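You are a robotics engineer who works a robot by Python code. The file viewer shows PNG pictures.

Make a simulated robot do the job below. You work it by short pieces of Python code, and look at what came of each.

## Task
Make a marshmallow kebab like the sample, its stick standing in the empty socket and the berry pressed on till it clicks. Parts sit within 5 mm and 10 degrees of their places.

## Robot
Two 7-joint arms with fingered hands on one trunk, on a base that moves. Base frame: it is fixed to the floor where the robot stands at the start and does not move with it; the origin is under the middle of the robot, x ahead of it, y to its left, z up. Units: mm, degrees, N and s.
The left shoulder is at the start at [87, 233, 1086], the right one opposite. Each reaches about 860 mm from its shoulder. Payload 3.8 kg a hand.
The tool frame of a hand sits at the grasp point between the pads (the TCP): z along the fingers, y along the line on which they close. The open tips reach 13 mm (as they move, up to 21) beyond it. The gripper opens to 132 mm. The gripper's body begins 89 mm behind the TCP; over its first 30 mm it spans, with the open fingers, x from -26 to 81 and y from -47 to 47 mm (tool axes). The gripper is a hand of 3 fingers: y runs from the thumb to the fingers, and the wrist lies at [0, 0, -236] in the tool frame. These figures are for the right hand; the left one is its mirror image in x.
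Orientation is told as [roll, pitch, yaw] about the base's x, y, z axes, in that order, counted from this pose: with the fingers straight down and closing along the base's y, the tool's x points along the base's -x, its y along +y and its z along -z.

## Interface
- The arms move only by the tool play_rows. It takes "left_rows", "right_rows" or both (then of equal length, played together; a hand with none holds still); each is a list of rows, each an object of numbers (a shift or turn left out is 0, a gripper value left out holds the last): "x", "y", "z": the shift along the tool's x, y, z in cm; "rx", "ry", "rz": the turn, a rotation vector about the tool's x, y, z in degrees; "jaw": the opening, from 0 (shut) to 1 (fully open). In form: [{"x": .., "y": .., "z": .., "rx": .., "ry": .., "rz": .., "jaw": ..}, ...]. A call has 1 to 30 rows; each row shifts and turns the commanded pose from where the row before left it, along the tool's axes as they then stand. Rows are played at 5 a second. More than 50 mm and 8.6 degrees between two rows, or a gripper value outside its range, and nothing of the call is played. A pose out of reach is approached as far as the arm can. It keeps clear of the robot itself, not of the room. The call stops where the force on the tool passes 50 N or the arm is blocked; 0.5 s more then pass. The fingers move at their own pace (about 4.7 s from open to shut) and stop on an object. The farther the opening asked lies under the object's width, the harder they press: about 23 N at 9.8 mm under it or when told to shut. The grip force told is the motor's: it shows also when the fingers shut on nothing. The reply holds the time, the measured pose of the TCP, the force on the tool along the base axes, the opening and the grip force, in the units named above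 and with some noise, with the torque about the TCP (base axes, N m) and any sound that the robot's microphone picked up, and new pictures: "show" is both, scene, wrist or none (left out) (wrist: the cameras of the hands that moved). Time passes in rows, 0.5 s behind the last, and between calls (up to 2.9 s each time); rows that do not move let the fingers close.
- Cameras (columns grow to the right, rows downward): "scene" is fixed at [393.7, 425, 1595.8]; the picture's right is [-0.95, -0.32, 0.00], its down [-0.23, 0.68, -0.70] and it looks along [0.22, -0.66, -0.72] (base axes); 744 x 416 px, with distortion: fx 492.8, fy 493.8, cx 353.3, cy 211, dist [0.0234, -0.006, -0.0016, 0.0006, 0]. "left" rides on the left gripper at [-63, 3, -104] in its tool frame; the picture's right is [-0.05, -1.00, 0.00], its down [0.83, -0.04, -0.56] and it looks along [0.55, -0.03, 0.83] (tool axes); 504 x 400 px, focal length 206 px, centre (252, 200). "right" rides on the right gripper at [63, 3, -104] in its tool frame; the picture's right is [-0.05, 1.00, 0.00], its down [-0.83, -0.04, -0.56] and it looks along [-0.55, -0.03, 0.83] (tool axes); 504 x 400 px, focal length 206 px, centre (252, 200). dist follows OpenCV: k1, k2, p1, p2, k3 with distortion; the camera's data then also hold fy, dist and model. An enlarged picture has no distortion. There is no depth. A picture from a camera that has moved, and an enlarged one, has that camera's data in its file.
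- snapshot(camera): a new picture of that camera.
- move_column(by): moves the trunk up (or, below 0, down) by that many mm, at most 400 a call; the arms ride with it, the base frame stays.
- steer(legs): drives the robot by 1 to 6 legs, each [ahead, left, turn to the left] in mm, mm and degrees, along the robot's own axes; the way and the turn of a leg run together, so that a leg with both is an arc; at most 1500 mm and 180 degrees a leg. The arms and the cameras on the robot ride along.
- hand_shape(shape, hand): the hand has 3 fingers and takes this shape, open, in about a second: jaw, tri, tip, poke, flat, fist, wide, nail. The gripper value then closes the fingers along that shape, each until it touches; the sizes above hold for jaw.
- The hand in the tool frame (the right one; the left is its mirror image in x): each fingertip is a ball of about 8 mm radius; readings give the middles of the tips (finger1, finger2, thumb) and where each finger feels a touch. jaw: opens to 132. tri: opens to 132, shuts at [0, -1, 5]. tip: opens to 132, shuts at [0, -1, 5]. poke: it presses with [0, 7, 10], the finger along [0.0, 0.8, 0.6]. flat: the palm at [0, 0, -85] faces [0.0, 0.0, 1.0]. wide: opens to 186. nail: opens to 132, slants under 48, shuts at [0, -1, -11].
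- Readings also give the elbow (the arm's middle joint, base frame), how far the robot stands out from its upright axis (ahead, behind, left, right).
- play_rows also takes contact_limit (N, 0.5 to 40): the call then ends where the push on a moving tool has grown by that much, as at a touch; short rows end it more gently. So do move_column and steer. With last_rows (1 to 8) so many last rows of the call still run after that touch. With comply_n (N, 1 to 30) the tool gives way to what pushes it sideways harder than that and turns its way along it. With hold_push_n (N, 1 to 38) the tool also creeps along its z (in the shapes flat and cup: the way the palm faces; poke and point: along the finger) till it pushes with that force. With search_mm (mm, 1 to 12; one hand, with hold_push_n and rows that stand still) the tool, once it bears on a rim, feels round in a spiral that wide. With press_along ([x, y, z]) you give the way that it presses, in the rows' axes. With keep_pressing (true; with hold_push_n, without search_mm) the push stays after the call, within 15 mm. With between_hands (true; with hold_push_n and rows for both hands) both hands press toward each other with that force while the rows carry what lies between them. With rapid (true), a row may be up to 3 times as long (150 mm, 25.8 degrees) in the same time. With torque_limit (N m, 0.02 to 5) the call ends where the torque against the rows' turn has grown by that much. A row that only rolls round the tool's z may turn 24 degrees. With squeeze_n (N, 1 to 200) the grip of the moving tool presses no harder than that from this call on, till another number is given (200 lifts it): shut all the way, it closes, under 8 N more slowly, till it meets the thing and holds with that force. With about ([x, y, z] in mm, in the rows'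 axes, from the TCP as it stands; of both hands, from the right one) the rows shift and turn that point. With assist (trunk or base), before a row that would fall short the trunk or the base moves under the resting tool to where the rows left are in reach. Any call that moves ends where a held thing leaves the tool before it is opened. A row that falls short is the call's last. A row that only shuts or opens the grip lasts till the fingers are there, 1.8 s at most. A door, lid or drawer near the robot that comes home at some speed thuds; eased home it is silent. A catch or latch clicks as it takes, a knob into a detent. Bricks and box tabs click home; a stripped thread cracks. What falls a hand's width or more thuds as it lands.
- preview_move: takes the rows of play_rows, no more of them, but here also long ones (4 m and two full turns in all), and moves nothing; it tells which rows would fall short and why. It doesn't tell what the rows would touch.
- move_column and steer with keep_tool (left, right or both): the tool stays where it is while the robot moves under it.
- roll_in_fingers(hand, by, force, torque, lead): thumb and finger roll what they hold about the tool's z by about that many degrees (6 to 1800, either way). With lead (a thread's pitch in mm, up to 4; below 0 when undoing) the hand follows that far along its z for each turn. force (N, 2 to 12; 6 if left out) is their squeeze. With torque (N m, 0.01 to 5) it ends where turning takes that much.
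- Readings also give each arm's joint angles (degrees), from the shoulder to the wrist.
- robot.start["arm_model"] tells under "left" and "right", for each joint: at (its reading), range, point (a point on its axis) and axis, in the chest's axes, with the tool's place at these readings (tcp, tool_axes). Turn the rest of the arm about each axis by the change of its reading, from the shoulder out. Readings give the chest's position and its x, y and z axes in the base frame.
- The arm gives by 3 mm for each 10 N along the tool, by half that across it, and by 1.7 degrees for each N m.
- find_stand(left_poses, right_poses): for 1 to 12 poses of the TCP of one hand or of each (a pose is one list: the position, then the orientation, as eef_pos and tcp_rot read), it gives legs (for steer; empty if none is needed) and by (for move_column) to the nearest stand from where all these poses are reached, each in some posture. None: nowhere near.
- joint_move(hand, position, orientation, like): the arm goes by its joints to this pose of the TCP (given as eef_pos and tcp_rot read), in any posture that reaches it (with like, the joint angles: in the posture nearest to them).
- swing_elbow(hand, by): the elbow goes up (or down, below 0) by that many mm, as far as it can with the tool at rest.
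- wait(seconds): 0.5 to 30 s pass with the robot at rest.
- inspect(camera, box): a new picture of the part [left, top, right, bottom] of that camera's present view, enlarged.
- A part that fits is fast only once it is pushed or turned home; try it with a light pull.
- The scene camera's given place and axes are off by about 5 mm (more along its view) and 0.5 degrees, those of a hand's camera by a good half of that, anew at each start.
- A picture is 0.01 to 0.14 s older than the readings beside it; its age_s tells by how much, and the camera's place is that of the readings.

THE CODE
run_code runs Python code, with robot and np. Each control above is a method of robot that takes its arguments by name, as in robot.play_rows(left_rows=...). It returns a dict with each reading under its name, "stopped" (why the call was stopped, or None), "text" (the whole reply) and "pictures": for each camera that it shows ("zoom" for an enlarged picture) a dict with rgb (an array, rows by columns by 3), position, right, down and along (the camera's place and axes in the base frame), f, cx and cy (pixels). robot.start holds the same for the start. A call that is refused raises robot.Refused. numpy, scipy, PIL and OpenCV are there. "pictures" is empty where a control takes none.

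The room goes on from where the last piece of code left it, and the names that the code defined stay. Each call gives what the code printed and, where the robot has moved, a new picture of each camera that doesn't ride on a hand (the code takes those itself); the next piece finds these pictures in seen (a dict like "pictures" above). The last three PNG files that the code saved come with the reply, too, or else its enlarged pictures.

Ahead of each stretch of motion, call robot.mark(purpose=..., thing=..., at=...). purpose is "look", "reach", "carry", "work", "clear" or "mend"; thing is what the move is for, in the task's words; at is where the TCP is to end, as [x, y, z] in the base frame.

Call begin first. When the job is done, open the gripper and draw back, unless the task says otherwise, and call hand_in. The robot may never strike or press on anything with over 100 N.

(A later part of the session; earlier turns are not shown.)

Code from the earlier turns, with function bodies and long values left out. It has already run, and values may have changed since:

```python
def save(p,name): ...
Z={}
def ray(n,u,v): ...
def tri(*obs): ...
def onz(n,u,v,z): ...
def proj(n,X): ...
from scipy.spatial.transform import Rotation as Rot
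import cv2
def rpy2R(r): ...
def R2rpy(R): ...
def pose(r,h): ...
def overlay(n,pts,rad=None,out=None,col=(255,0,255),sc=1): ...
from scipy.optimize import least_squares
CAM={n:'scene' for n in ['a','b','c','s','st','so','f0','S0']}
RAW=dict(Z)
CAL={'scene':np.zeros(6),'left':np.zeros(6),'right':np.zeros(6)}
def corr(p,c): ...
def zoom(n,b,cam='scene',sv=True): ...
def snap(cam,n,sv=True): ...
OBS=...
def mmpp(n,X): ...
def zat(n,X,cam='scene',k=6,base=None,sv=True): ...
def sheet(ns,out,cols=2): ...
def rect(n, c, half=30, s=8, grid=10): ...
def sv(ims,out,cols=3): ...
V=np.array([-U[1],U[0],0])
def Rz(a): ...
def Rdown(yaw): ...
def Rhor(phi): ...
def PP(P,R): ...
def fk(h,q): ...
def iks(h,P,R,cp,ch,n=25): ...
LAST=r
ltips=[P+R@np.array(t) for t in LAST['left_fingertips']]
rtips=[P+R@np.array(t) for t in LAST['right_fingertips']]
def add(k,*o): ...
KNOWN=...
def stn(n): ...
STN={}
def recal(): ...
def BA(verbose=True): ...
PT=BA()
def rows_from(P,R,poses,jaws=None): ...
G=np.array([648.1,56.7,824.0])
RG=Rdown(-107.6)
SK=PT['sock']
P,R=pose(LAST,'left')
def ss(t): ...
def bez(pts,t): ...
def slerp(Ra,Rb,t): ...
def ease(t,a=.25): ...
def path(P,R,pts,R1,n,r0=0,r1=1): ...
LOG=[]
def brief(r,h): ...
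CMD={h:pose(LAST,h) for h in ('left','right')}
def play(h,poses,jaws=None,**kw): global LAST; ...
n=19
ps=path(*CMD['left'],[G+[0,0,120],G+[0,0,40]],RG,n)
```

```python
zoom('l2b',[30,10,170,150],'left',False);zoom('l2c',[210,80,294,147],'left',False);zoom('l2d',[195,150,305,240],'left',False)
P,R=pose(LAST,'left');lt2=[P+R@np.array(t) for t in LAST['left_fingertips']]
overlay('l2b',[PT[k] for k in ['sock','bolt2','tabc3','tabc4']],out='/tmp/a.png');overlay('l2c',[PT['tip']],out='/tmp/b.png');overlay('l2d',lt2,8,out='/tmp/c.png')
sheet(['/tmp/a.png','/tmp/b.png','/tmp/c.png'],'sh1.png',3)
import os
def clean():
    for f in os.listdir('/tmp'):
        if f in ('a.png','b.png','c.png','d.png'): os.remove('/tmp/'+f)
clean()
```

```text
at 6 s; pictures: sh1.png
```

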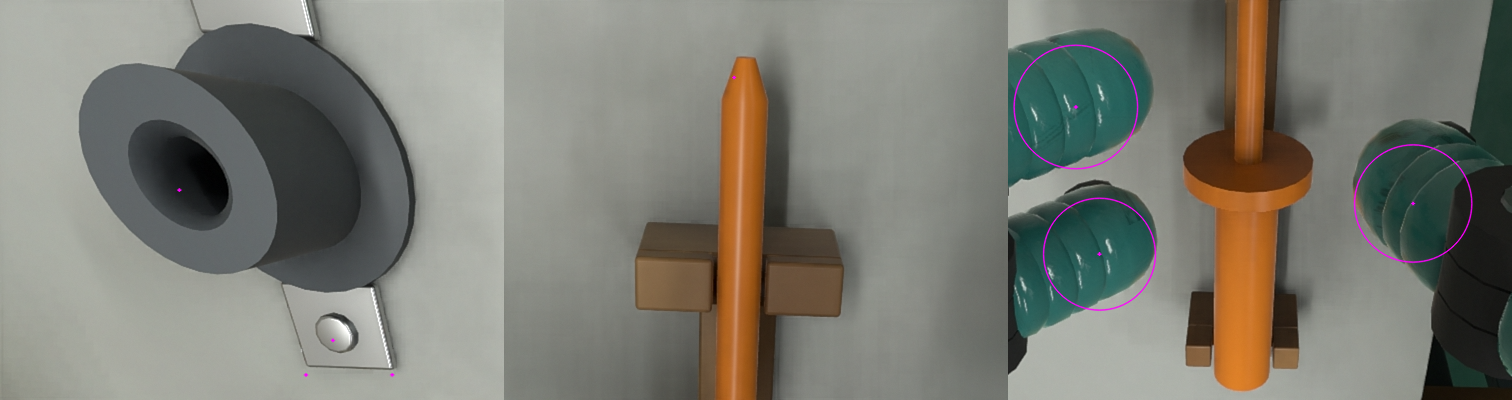

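```python
add('sock',('l2b',181.5,176));add('bolt2',('l2b',334,333));add('tabc3',('l2b',305,366));add('tabc4',('l2b',393,368));add('tip',('l2c',242.5,57))
# fork top corners
add('fk1',('l2c',132,257),('l1a',420.5,246),('st',429,64));add('fk2',('l2c',339,264),('l1a',377,342),('st',488,104))
add('fk3',('l2c',133,309),('l1a',402,237),('st',416,76));add('fk4',('l2c',336,316),('l1a',359,333),('st',476,118))
KNOWN=[(X,o,s*1.5) for X,o,s in KNOWN]
KNOWN+=[(lt2[0],('l2d',78,97),8),(lt2[1],('l2d',89,246),8),(lt2[2],('l2d',410,184),8)]
print(RAW['L2']['position'],RAW['l2b']['position'],P+R@np.array([-63,3,-104]))
PT=BA()
```

```text
[631.5  -3.8 967.9] [631.5  -3.8 967.9] [630.8  -3.2 968.4]
scene [3.97, 0.21, -7.33, -0.4, 0.46, 0.75]
left [2.19, -1.85, 1.36, 0.03, 0.11, 0.2]
right [-1.09, -0.25, -0.29, -0.4, -0.06, -0.23]
sock [716.7 -23.1 841.4] [0.5 0.3 0.3 0.1]
green [635.8 -50.2 815.9] [0.1 0.2 0.1 0.2]
pink [841.  -78.8 816.9] [0.2 0.  0.3]
bolt1 [706.4 -57.6 805.9] [0.6 0.7 0.4 0.1]
bolt2 [728.   11.1 806. ] [0.3 0.7 0.1 0.1]
tip [633.    9.9 819.5] [0.4 0.2 0.2 0.3 0. ]
white [ 550.5 -452.5  826.3] [0.2 0.1 0.1]
yellow [ 713.  -469.8  816.5] [0. 0.]
berry [ 522.1 -365.8  813.7] [0.3 0.3 0.3]
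tabc [714.2 -70.1 803.5] [0.  0.1 0.1]
tabc2 [692.3 -63.  802.7] [0.3 0.8 0.5 0. ]
tabc3 [741.7  17.1 804.4] [0.2 1.7 0.4 0.1]
tabc4 [719.4  23.9 803.3] [0.2 1.  0.1 0.1]
sberry [873.3   6.1 926.8] [0.4 0.8 0.4]
sign [834.4 -23.4 836.1] [0.2 0.6]
signb [833.3 -23.4 801.9] [0.2 0.2 0.3]
corner [ 753.3 -561.   803.4] [0.3 0.3]
tray [ 552.7 -404.5  803.8] [0.4 0.2 0.1]
tray2 [ 596.6 -265.7  803.4] [0.6 0.7]
tray3 [ 674.9 -289.4  803.6] [0. 0.]
lcorner [579.7 193.  796. ] [0.1 0.1]
gdisc [647.2 221.6 811.6] [0. 0.]
fk1 [650.4  26.2 819.4] [0.1 0.1 0.2]
fk2 [627.8  33.3 819.1] [0.1 0.1 0.4]
fk3 [652.1  31.7 820.2] [0.  0.1 0. ]
fk4 [629.5  38.8 819.5] [0.1 0.2 0.2]
at 6 s; pictures: none, as the robot has not moved
```

```python
c=onz('l2d',241,158,819.5);f=(PT['fk3']+PT['fk4'])/2;print(c,f,np.linalg.norm((c-f)[:2]),np.degrees(np.arctan2(*(PT['tip']-c)[[1,0]])))
G=np.r_[((c+f)/2+0.4*V)[:2],823.6];print(G)
Pm,Rm=pose(LAST,'left');print('stn',STN[stn('L2')])
off=Pm-CMD['left'][0];print(off)
CMD['left']=(CMD['left'][0]+.8*off,slerp(CMD['left'][1],Rm,.7))
r=play('left',path(*CMD['left'],[G],RG,6),[.16]*6,contact_limit=6)
snap('left','L3');zoom('l3a',[195,130,305,220],'left');zat('s3',G,k=6);
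```

```text
[653.5  76.3 819.5] [640.8  35.2 819.9] 42.9841464376322 -107.1919365113565
[647.3  56.2 823.6]
stn [-0.1  0.2  0.1 -0.   0.  -0. ]
[-1.2  1.5  0.6]
stopped: None | t 8.5
  left_eef_pos [648.5, 56.3, 824.1]
  left_tcp_rot [0.4, 0.1, -107.4]
  left_ft_force [-0.4, 0.3, 0.3]
  left_moment [0.03, 0.02, -0.02]
  left_gripper_width 21.1
  left_grasp_force 0.0
  left_fingertips [[-11.9, 19.3, 6.4], [12.6, 18.4, 6.3], [1.1, -18.1, 3.9]]
  left_joint angles [107.4, 40.6, -72.3, 107.8, -93.6, 90.5, -106.9]
  left_elbow [617.8, 354.6, 1056.7]
  left joints allow a turn about the tool's z of [60.0, -280.0]
  chest position [256.2, 50.4, 1073.1]
  err [1.2 0.1 0.5] [-0.  -0.4  0.2]
at 8 s; pictures: scene, L3.png, l3a.png, s3.png
```

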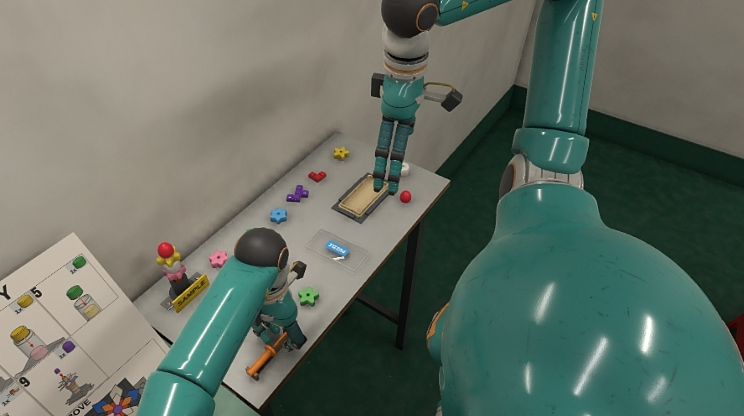

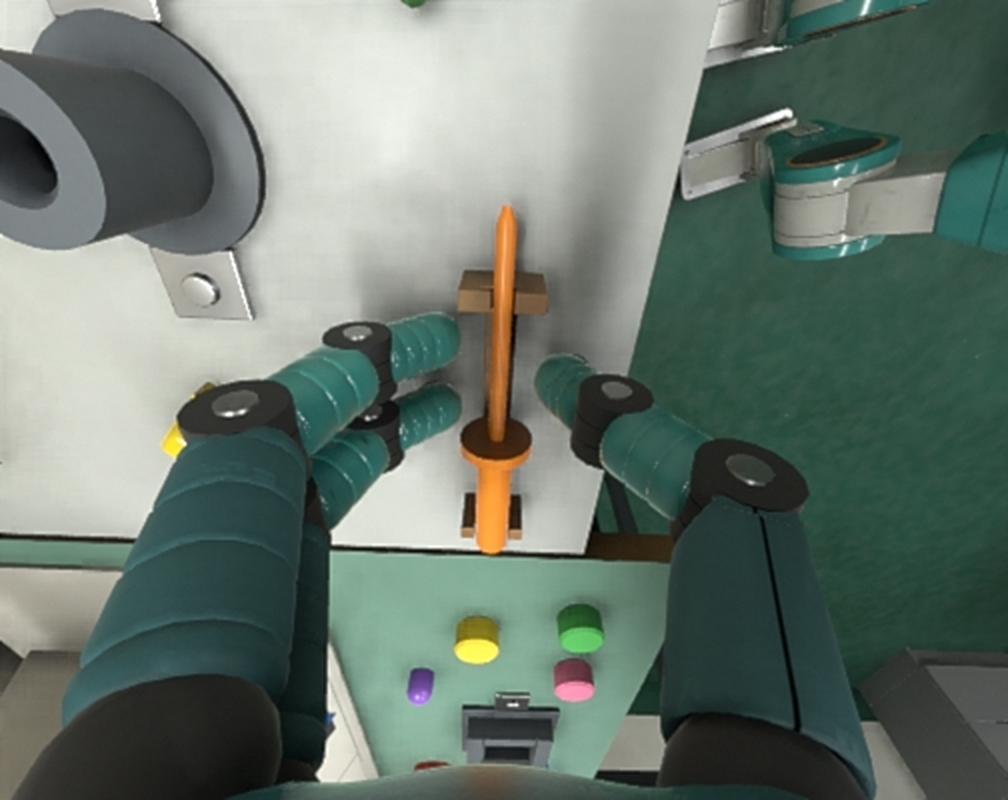

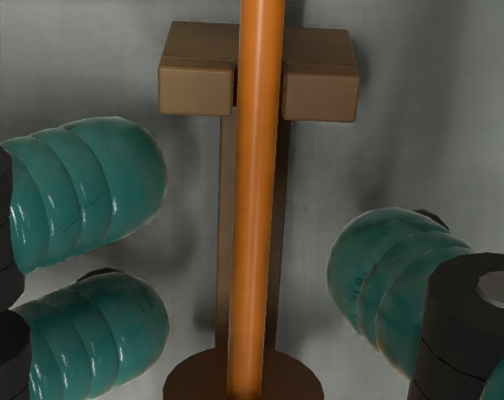

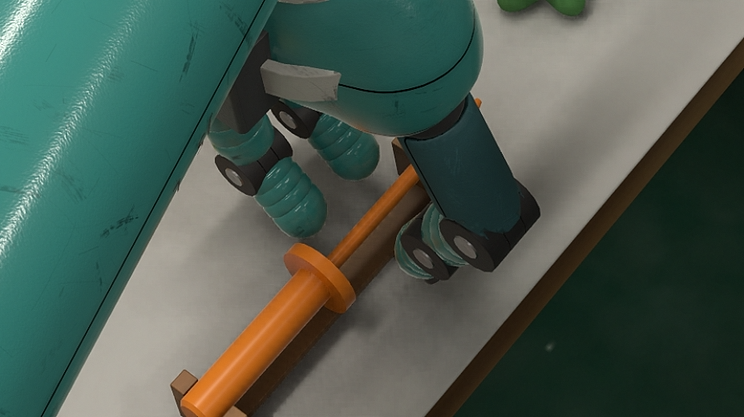

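```python
r=play('left',[CMD['left']]*4,[0]*4,squeeze_n=10)
snap('left','L4');zoom('l4a',[195,140,305,230],'left');zat('s4',G,k=6);
```

```text
stopped: None | t 10.4
  left_eef_pos [648.8, 56.3, 824.0]
  left_tcp_rot [0.3, 0.1, -107.3]
  left_ft_force [0.9, 0.1, -0.6]
  left_mean force [0.7, -0.28, 0.05]
  left_moment [0.0, -0.01, 0.02]
  left_gripper_width 0.8
  left_grasp_force 10.0
  left_fingertips [[-12.7, 7.0, 4.1], [11.4, 6.6, 5.1], [0.1, -9.5, 4.1]]
  left_touch [[-12.4, 1.8, 5.1], [12.0, 0.9, 4.7], [-1.0, -3.3, 4.6]]
  left_joint angles [107.4, 40.6, -72.3, 107.8, -93.7, 90.5, -106.9]
  left_elbow [617.8, 354.6, 1056.7]
  left joints allow a turn about the tool's z of [60.0, -280.0]
  chest position [256.3, 50.4, 1073.1]
  err [1.5 0.1 0.4] [ 0.  -0.3  0.3]
at 10 s; pictures: scene, L4.png, l4a.png, s4.png
```

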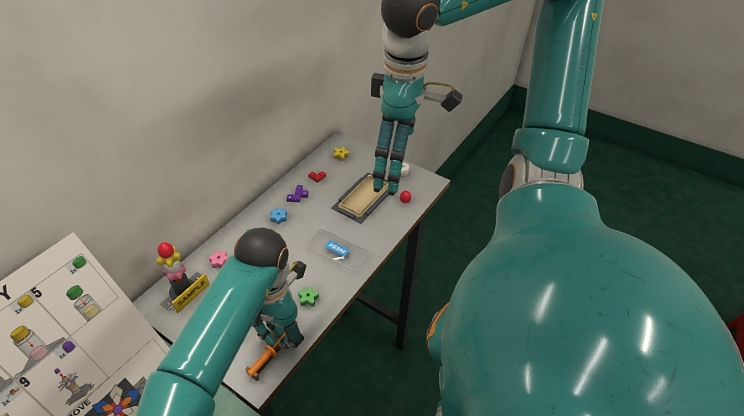

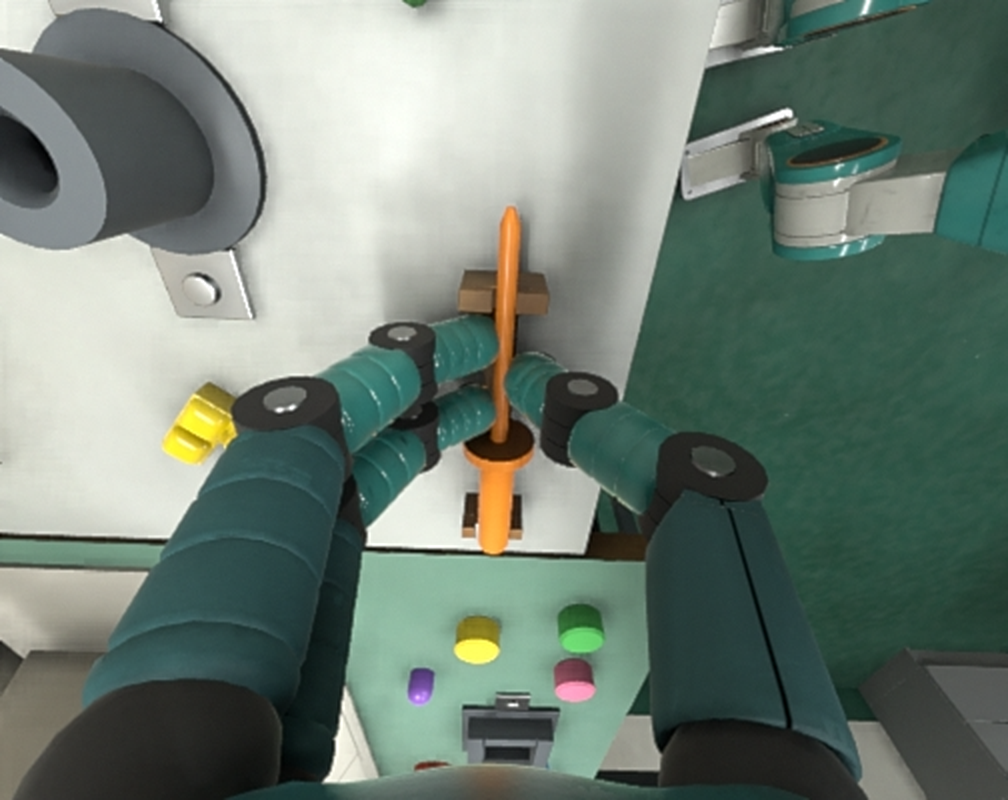

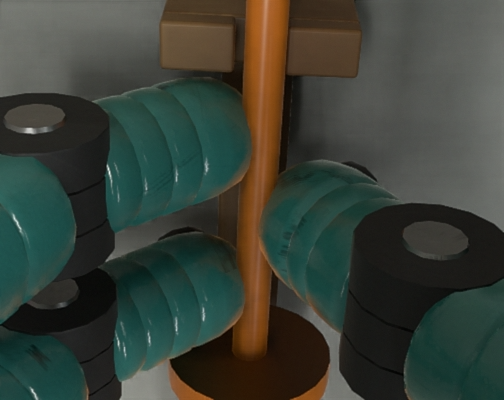

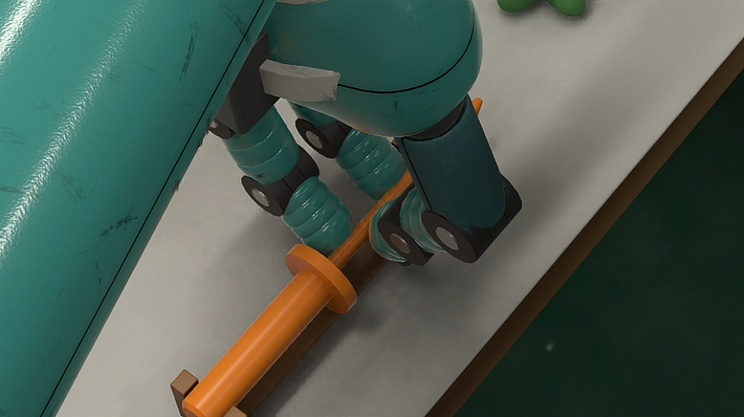

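```python
SK=PT['sock'].copy();RI=Rhor(-75);hend=np.array([75,-1.2,4.6])
T=SK+[0,0,12]-RI@hend
P,R=CMD['left']
ps=[(P+[0,0,d],R) for d in (2,7,15)]
n=20
ps+=[(bez([P+[0,0,15],P+[0,0,70],np.r_[(P[:2]+T[:2])/2,T[2]+8],T+[0,0,6],T],i/n),slerp(R,RI,ease(i/n,.2))) for i in range(1,n+1)]
for Q,S in ps: e=Q+S@hend;print(Q,e,round(np.linalg.norm((e-SK)[:2])),Q-236*S[:,2])
print(robot.preview_move(left_rows=rows_from(P,R,ps))['text'])
ok=all((Q+S@hend)[2]>849 or np.linalg.norm((Q+S@hend-SK)[:2])>40 for Q,S in ps)
if ok:
    robot.mark(purpose='carry',thing='stick',at=(T-[0,0,48]).tolist())
    r=play('left',ps)
    snap('left','L5');zat('r5',SK+[0,0,60],'right',k=3.2);zat('s5',SK+[0,0,60],k=4.5);
```

```text
[647.3  56.2 825.6] [668.8 128.  821. ] 159 [ 647.3   56.2 1061.6]
[647.3  56.2 830.6] [668.8 128.  826. ] 159 [ 647.3   56.2 1066.6]
[647.3  56.2 838.6] [668.8 128.  834. ] 159 [ 647.3   56.2 1074.6]
[647.8  55.6 849.4] [669.1 127.5 843.9] 158 [ 647.8   58.5 1085.4]
[649.2  54.1 859.7] [669.7 125.9 851.6] 156 [ 649.4   65.8 1095.5]
[651.5  51.6 869.6] [670.8 123.2 856.9] 153 [ 651.7   77.9 1104.1]
[654.5  48.4 878.7] [672.  119.  859.9] 149 [ 654.3   94.9 1110.1]
[658.1  44.5 887.3] [673.6 113.4 861.4] 143 [ 656.8  113.7 1112.9]
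[662.3  40.1 895.1] [675.8 106.4 862.5] 136 [ 659.2  131.2 1112.7]
[666.8  35.2 902.1] [678.5  98.3 863.1] 127 [ 661.4  147.3 1109.7]
[671.7  29.9 908.4] [681.6  89.2 863.3] 118 [ 663.3  161.9 1103.9]
[676.8  24.5 913.9] [684.9  79.2 863.1] 107 [ 664.9  174.9 1095.4]
[682.   18.9 918.6] [688.6  68.5 862.6] 96 [ 666.   186.2 1084.3]
[687.1  13.3 922.5] [692.3  57.3 861.8] 84 [ 666.7  195.7 1070.9]
[692.2   7.9 925.6] [696.1  45.8 860.8] 72 [ 666.8  203.4 1055.3]
[697.1   2.6 928. ] [699.9  34.  859.8] 60 [ 666.3  209.3 1037.7]
[701.7  -2.3 929.6] [703.5  22.3 858.6] 47 [ 665.2  213.3 1018.5]
[705.8  -6.7 930.7] [706.9  10.7 857.6] 35 [663.5 215.5 997.9]
[709.4 -10.6 931.1] [710.   -0.5 856.6] 24 [661.  215.9 976.1]
[712.4 -13.9 931. ] [712.6 -10.2 855.9] 14 [658.5 214.5 956.3]
[714.7 -16.3 930.4] [714.8 -17.3 855.3] 6 [656.8 212.2 941.7]
[716.1 -17.8 929.5] [716.2 -21.7 854.5] 2 [655.9 210.3 932.3]
[716.6 -18.4 928.4] [716.7 -23.1 853.4] 0 [655.6 209.6 928.4]
every row is in reach
left fingertips at the last pose, as now bent (base frame): [[725.0, -22.0, 941.0], [725.0, -22.0, 917.0], [708.0, -25.0, 929.0]]
stopped: None | t 15.3
  left_eef_pos [716.8, -18.8, 927.6]
  left_tcp_rot [-155.6, -89.7, 80.6]
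  left_ft_force [0.0, 0.4, -0.9]
  left_moment [0.06, 0.01, -0.02]
  left_gripper_width 1.0
  left_grasp_force 10.3
  left_fingertips [[-12.7, 7.0, 4.1], [11.4, 6.6, 5.1], [0.1, -9.5, 4.1]]
  left_touch [[-11.9, 1.1, 4.6], [12.3, 0.9, 5.0], [-0.2, -3.7, 3.5]]
  left_joint angles [59.3, 44.3, -37.9, 112.3, -80.3, 19.9, -133.0]
  left_elbow [494.8, 453.8, 867.6]
  left joints allow a turn about the tool's z of [40.0, -360.0]
  chest position [256.7, 50.3, 1074.0]
  err [ 0.2 -0.4 -0.8] [-0.3  0.   0. ]
at 15 s; pictures: scene, L5.png, r5.png, s5.png
```

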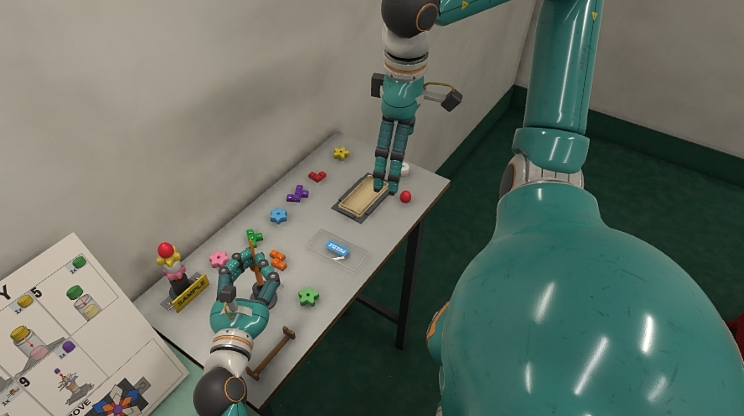

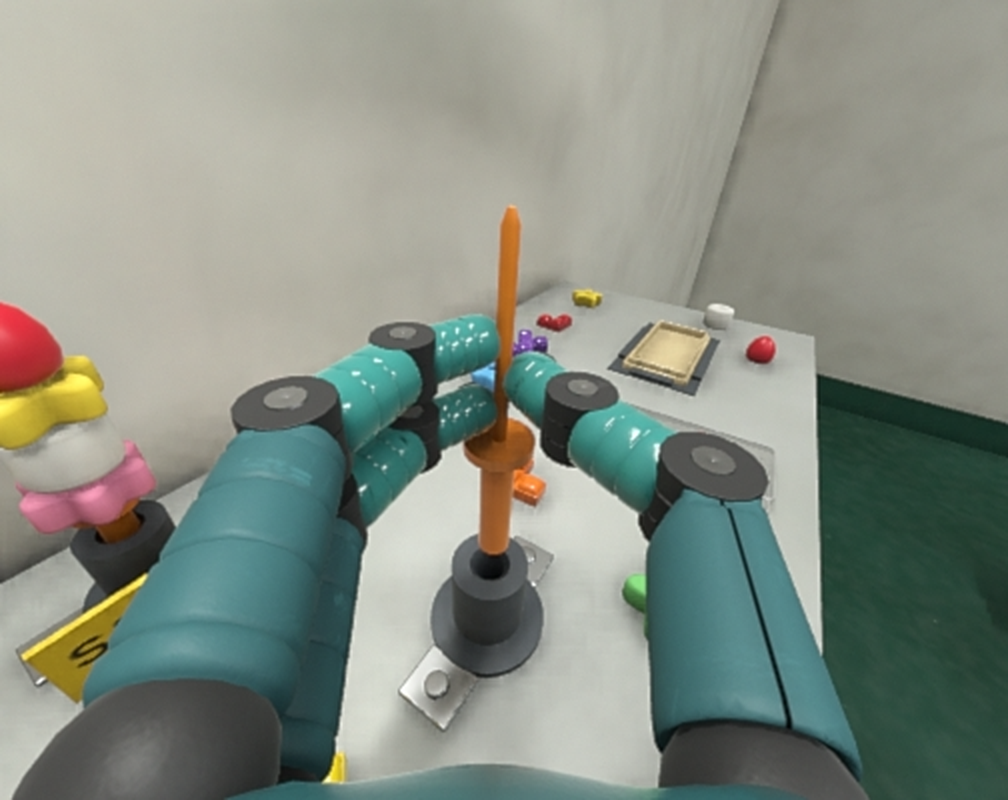

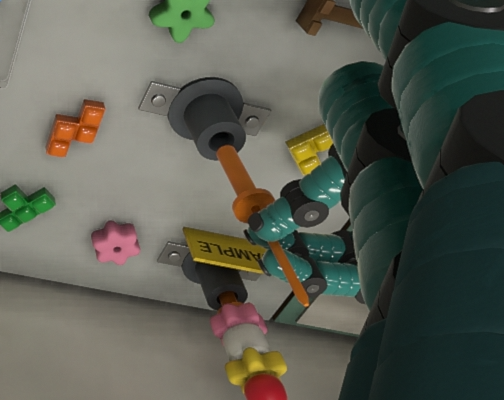

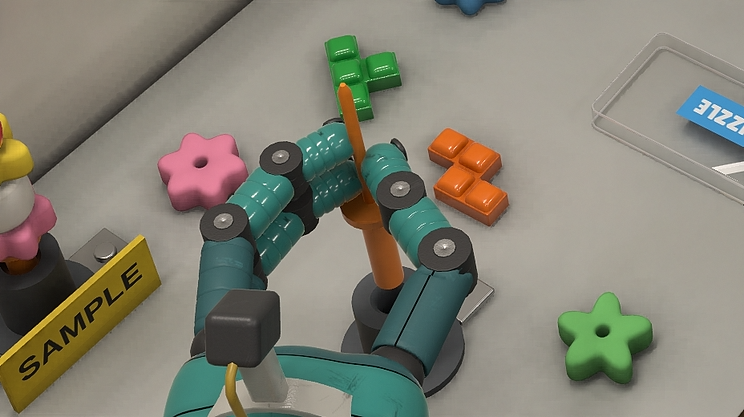

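```python
def circ(c,rad,n=48):
    a=np.linspace(0,2*np.pi,n);return np.array(c)+rad*np.stack([np.cos(a),np.sin(a),0*a],1)
def draw(n,curves,sc=1,cols=[(0,255,255),(255,0,255),(0,255,0),(0,0,255)]):
    im=np.ascontiguousarray(Z[n]['rgb'].copy())
    if sc!=1: im=cv2.resize(im,None,fx=sc,fy=sc,interpolation=cv2.INTER_CUBIC)
    for i,c in enumerate(curves):
        uv=(proj(n,np.array(c))+.5)*sc-.5
        cv2.polylines(im,[np.round(uv*16).astype(np.int32)],False,cols[i%len(cols)],1,cv2.LINE_AA,4)
    return im
zat('l5a',SK+[0,0,5],'left',k=7,sv=False);zat('r5a',SK+[0,0,15],'right',k=10,sv=False);zat('s5a',SK+[0,0,15],k=12,sv=False)
Pm,Rm=pose(LAST,'left');e=Pm+Rm@hend;tp=Pm+Rm@np.array([-48,-1.2,4.6]);print(e,tp,SK)
print(tri(('s5',343,86),('r5',306,303),('L5',255.5,103)))
cv=[circ(SK,16),circ(SK,8.3),circ(e,5.2),circ(e+[0,0,15],6)]
sv([draw('l5a',cv,1.5),draw('r5a',cv,1.5),draw('s5a',cv)],'t1.png',2)
zoom('l5s',[0,140,130,300],'left');
```

```text
[716.8 -23.9 852.6] [716.9 -23.3 975.6] [716.7 -23.1 841.4]
(array([716. , -22.7, 976.5]), array([0.6, 0.5, 0.6]))
at 15 s; pictures: t1.png, l5s.png
```

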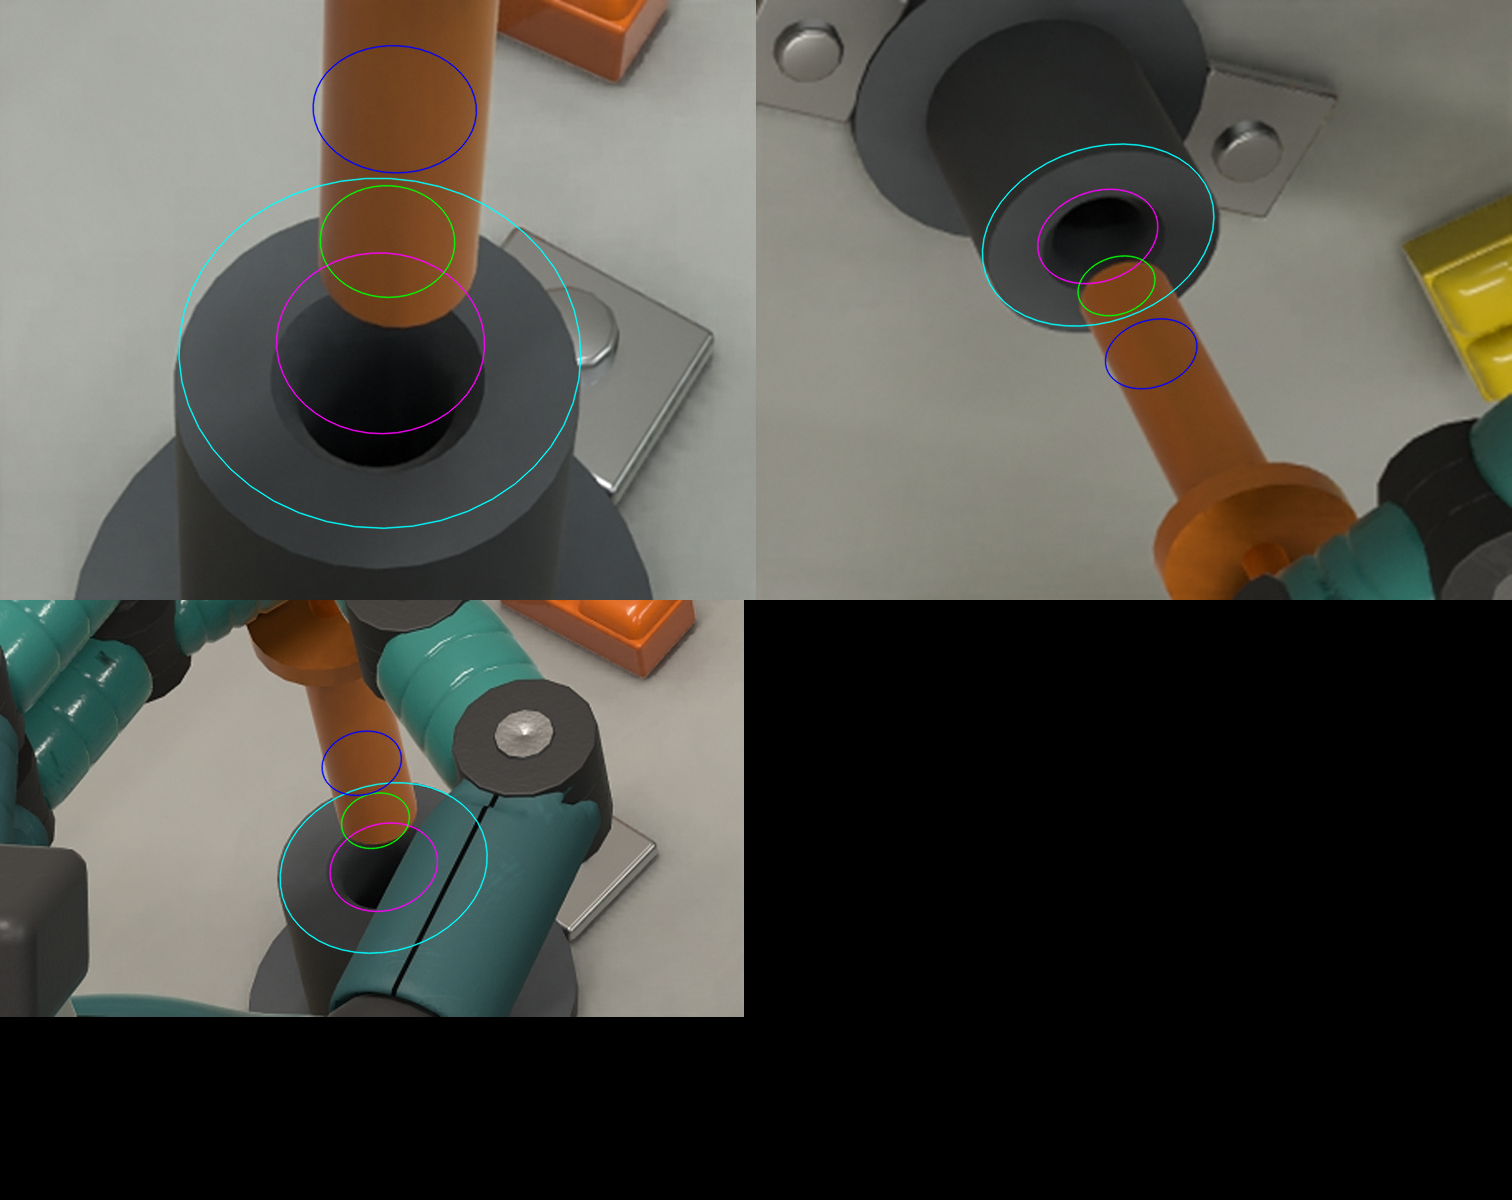

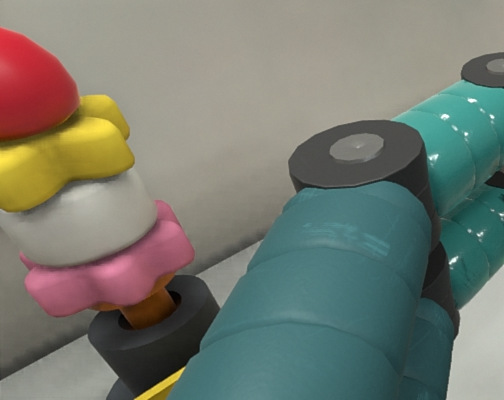

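```python
P,R=CMD['left'];d=np.array([.9,1.0,0])
ps=[(P+d*min(1,k/6)-[0,0,k],R) for k in (2,6,10,14,18,23,28,33,38,42,45,47,49,51)]
r=play('left',ps,contact_limit=5)
snap('left','L6');zat('r6',SK+[0,0,30],'right',k=5);zat('s6',SK+[0,0,40],k=6);
```

```text
stopped: stopped in row 14 (left hand): the force on the tool changed by as much as was asked; the commanded pose now lies on the row's line, as far along as the tool got | t 18.8
  left_eef_pos [717.4, -17.9, 883.6]
  left_tcp_rot [-169.3, -89.7, 94.4]
  left_ft_force [0.3, -0.3, 2.1]
  left_moment [-0.02, 0.0, 0.02]
  left_gripper_width 1.0
  left_grasp_force 9.7
  left_fingertips [[-12.7, 7.0, 4.1], [11.4, 6.6, 5.1], [0.1, -9.5, 4.1]]
  left_touch [[-11.8, 1.1, 5.6], [12.2, 0.6, 4.6], [-0.1, -4.2, 4.7]]
  left_joint angles [53.3, 38.6, -34.9, 107.5, -74.9, 24.3, -146.7]
  left_elbow [466.1, 437.9, 835.7]
  left joints allow a turn about the tool's z of [30.0, -360.0]
  chest position [256.5, 50.4, 1074.0]
  stopped in row 14 (left hand) the force on the tool changed by as much as was asked; the commanded pose now lies on the row's line, as far along as the tool got
  err [-0.1 -0.5  6.2] [-0.3 -0.   0.1]
at 19 s; pictures: scene, L6.png, r6.png, s6.png
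```

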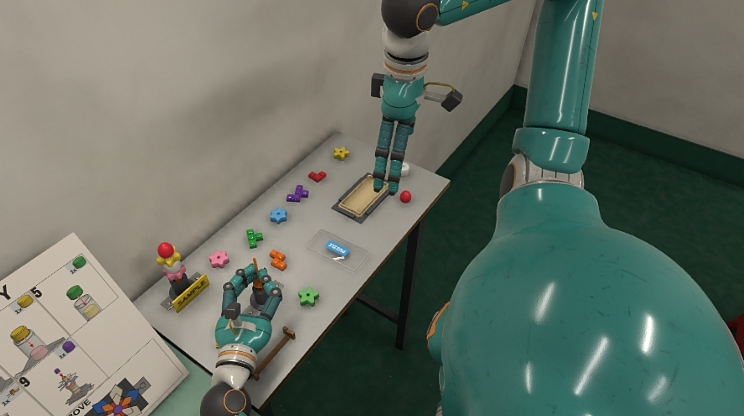

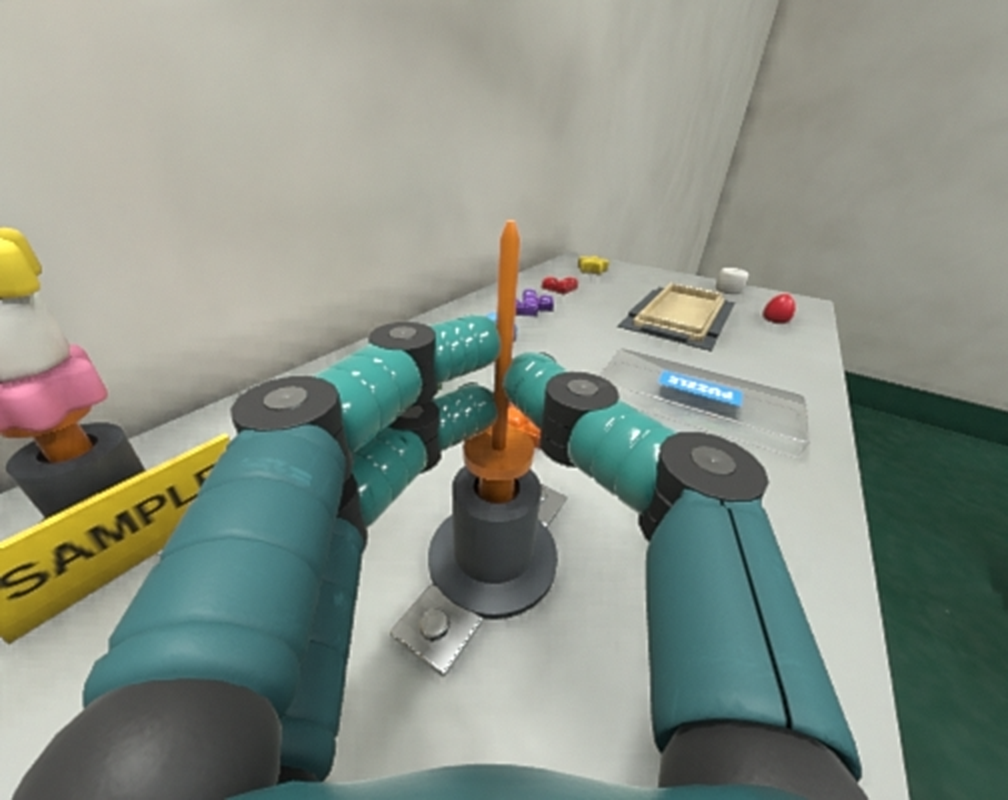

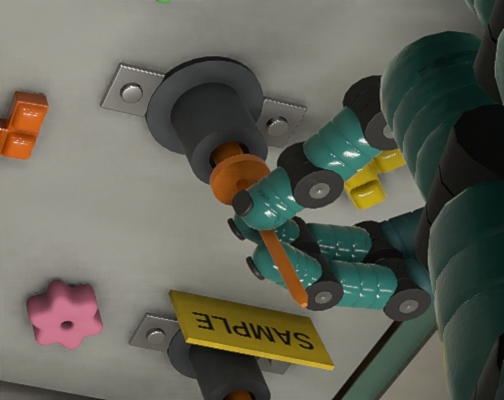

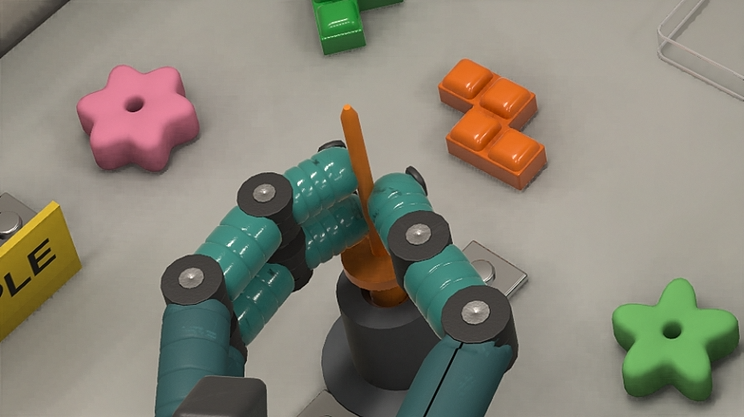

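```python
print(r['text'])
add('sock',('l5a',251.5,251));add('bolt2',('L5',218,342),('L6',216.5,311.5));add('tabc3',('L5',199.5,345.5),('L6',195.5,315));add('tabc4',('L5',222,364),('L6',221.5,336));add('tabc2',('l5a',475,223),('L6',283,249));add('tabc',('l5a',343,152))
add('berry',('L5',380.5,174.7),('L6',389.7,154));add('tray2',('L5',349,196),('L6',356,174));add('tray3',('L5',304.5,184.5),('L6',309,162.5));add('sign',('L6',113,218))
add('tip5',('s5',343,86),('r5',306,303),('L5',255.5,103));add('tip6',('s6',346.5,105.5),('r6',305.5,305),('L6',255.3,110))
add('sock',('r5a',231.5,161.5));add('bolt1',('r5a',35,35),('r6',131,92));add('bolt2',('r5a',328,103),('r6',278,127));add('pink',('r6',67,324.5),('s6',134,103.5))
PT=BA()
zoom('l6s',[0,170,100,260],'left',False);zat('r6s',[873,6,880],'right',k=7,sv=False);zat('s6s',[873,6,885],k=8,sv=False)
SM=np.array([873,6.1,0]);cv=[circ(SM+[0,0,841.4],16),circ(SM+[0,0,855],12)]
sv([draw('l6s',cv,1.5),draw('r6s',cv,1.5),draw('s6s',cv),draw('r6',[circ(PT['sock'],16),circ(np.r_[PT['sock'][:2],859],12)],1.5)],'t1.png',2)
```

```text
clock: 18.8
left_eef_pos: [717.4, -17.9, 883.6]
left_tcp_rot: [-169.3, -89.7, 94.4]
left_ft_force: [0.3, -0.3, 2.1]
left_moment: [-0.02, 0.0, 0.02]
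left_gripper_width: 1.0
left_grasp_force: 9.7
left_shape: jaw
left_fingertips: [[-12.7, 7.0, 4.1], [11.4, 6.6, 5.1], [0.1, -9.5, 4.1]]
left_touch: [[-11.8, 1.1, 5.6], [12.2, 0.6, 4.6], [-0.1, -4.2, 4.7]]
left_joint angles: [53.3, 38.6, -34.9, 107.5, -74.9, 24.3, -146.7]
left_elbow: [466.1, 437.9, 835.7]
right_eef_pos: [512.7, -173.7, 1089.3]
right_tcp_rot: [0.0, 0.0, -0.1]
right_ft_force: [0.2, -0.1, -0.4]
right_moment: [0.02, -0.04, -0.04]
right_gripper_width: 132.1
right_grasp_force: 0.0
right_shape: jaw
right_fingertips: [[12.2, 74.7, 4.2], [-11.9, 74.2, 4.4], [0.3, -75.0, 3.5]]
right_joint angles: [36.4, 138.8, 28.1, 123.6, -31.9, 88.2, 141.9]
right_elbow: [313.8, -399.3, 1310.1]
left joints allow a turn about the tool's z of: [30.0, -360.0]
trunk travel left (down, up): [-374.0, 107.0]
robot x, y, heading: [215.4, 51.3, -0.0]
stands out: [542.0, 280.0, 461.0, 526.0]
chest position: [256.5, 50.4, 1074.0]
chest axes: [[0.8924, 0.0, -0.4512], [0.0, 1.0, 0.0], [0.4512, 0.0, 0.8924]]
stopped in row 14 (left hand): the force on the tool changed by as much as was asked; the commanded pose now lies on the row's line, as far along as the tool got
scene [2.03, 0.17, -7.84, -0.45, 0.57, 0.66]
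left [2.07, -2.26, 2.79, 0.14, 0.08, 0.29]
right [-1.23, 0.05, 0.13, -0.25, -0.09, -0.23]
sock [717.  -22.9 839.6] [0.6 0.1 0.4 0.1 0.1 0.3]
green [635.7 -50.  814.6] [0.2 0.1 0.1 0.1]
pink [841.2 -78.8 815.1] [0.2 0.  0.3 0.1 0.1]
bolt1 [706.3 -57.6 804.4] [0.5 0.7 0.4 0.1 0.2 0.4]
bolt2 [728.2  11.4 804.4] [0.4 0.8 0.1 0.  0.4 0.1 0.2 0.2]
tip [632.9  10.2 818.2] [0.3 0.3 0.2 0.3 0. ]
white [ 550.1 -452.7  825.6] [0.3 0.1 0.1]
yellow [ 712.8 -470.   815.2] [0. 0.]
berry [ 521.8 -366.   812.8] [0.2 0.2 0.3 0.6 0.7]
tabc [714.4 -70.  801.7] [0.2 0.1 0.1 0.1]
tabc2 [692.  -62.9 801.6] [0.4 0.8 0.5 0.1 0.2 0.4]
tabc3 [741.6  17.3 803. ] [0.3 1.6 0.4 0.1 0.4 0.4]
tabc4 [719.5  24.1 801.8] [0.1 1.1 0.2 0.1 0.6 0.4]
sberry [873.9   6.3 925. ] [0.4 0.7 0.5]
sign [834.8 -23.3 834. ] [0.1 0.7 0.7]
signb [833.4 -23.3 800.1] [0.2 0.2 0.3]
corner [ 753.1 -561.2  802.1] [0.3 0.2]
tray [ 552.3 -404.7  802.9] [0.5 0.2 0.2]
tray2 [ 596.  -265.7  802.9] [0.6 0.8 2.3 0.7]
tray3 [ 674.5 -289.4  802.3] [0.1 0.1 1.8 0.4]
lcorner [579.8 193.5 794.5] [0.3 0.3]
gdisc [647.4 222.  810.3] [0.2 0.3]
fk1 [650.4  26.5 818.2] [0.1 0.1 0.3]
fk2 [627.8  33.6 817.9] [0.  0.1 0.3]
fk3 [652.   31.9 819. ] [0.  0.1 0.1]
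fk4 [629.5  39.1 818.3] [0.1 0.2 0.1]
tip5 [716.1 -23.  975.5] [0.  0.3 0.3]
tip6 [717.1 -23.3 928.6] [0.2 0.1 0.2]
at 19 s; pictures: t1.png
```

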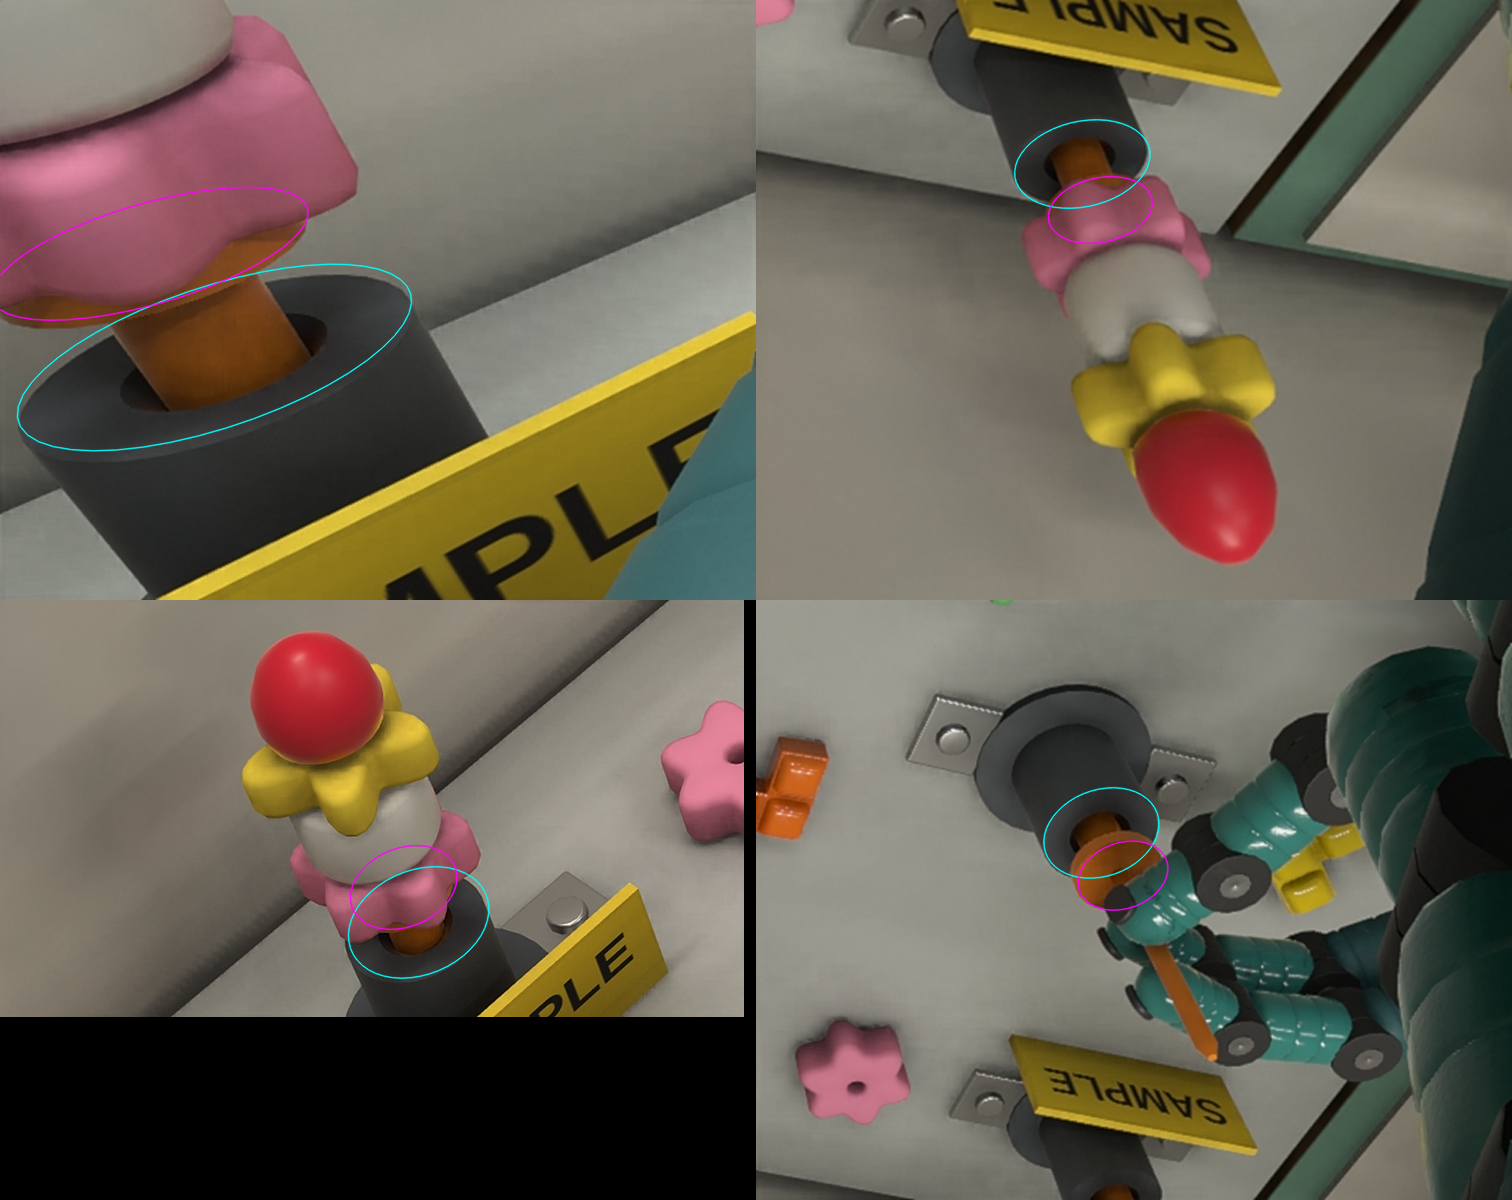

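```python
P,R=CMD['left'];R=RI;T=P-140*R[:,2]
ps=[CMD['left']]*2+path(*CMD['left'],[T],RI,8)
print(robot.preview_move(left_rows=rows_from(*CMD['left'],ps))['text'])
robot.mark(purpose='clear',thing='stick',at=T.tolist())
r=play('left',ps,[.12,.2]+[.3]*8)
snap('left','L7');zat('l7a',PT['tip6']-[0,0,25],'left',k=5,sv=False);zat('r7',PT['tip6']-[0,0,35],'right',k=6,sv=False);zat('s7',PT['tip6']-[0,0,40],k=8,sv=False)
sheet(['l7a','r7','s7'],'sh1.png',2)
# finger knuckle places in the tool frame
def intool(n,u,v,x,Pm,Rm):
    o,d=ray(n,u,v);o=Rm.T@(o-Pm);d=Rm.T@d;return o+d*(x-o[0])/d[0]
P2,R2=pose(LOG[0],'left');P1,R1=np.array([584.1,99.6,1016.9]),rpy2R([0,.1,.1])
print('open27',intool('L2',110.5,202.5,-22,P2,R2),intool('L2',173,166.5,-21,P2,R2),intool('L2',380,235,-11,P2,R2),intool('L2',312.5,196,-10,P2,R2))
print('open132',intool('L1',64,211,-22,P1,R1),intool('L1',94,169,-21,P1,R1),intool('L1',408,245,-11,P1,R1),intool('L1',394,200,-10,P1,R1))
```

```text
every row is in reach
left fingertips at the last pose, as now bent (base frame): [[689.0, 114.0, 895.0], [689.0, 114.0, 871.0], [673.0, 111.0, 883.0]]
stopped: None | t 22.4
  left_eef_pos [681.3, 117.1, 883.4]
  left_tcp_rot [95.3, -89.6, -170.2]
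  left_ft_force [-0.4, 0.8, 0.0]
  left_moment [-0.03, 0.0, 0.02]
  left_gripper_width 38.8
  left_grasp_force 0.1
  left_fingertips [[-12.1, 28.0, 6.5], [11.8, 28.3, 6.3], [0.4, -29.1, 3.8]]
  left_joint angles [33.4, 47.8, -14.0, 115.3, -58.8, 39.2, -160.0]
  left_elbow [372.2, 507.5, 838.1]
  left joints allow a turn about the tool's z of [20.0, -360.0]
  chest position [256.7, 50.3, 1074.0]
  err [ 0.1 -0.2 -0.2] [ 0.1 -0.4  0.1]
open27 [-22.   47.5 -42.3] [-21.   37.   -9.6] [-11.  -50.4 -41.5] [-10.  -31.4 -13.3]
open132 [-22.   57.2 -49.7] [-21.   68.  -18.8] [-11.  -55.5 -48.4] [-10.  -69.3 -17.2]
at 22 s; pictures: scene, L7.png, sh1.png
```

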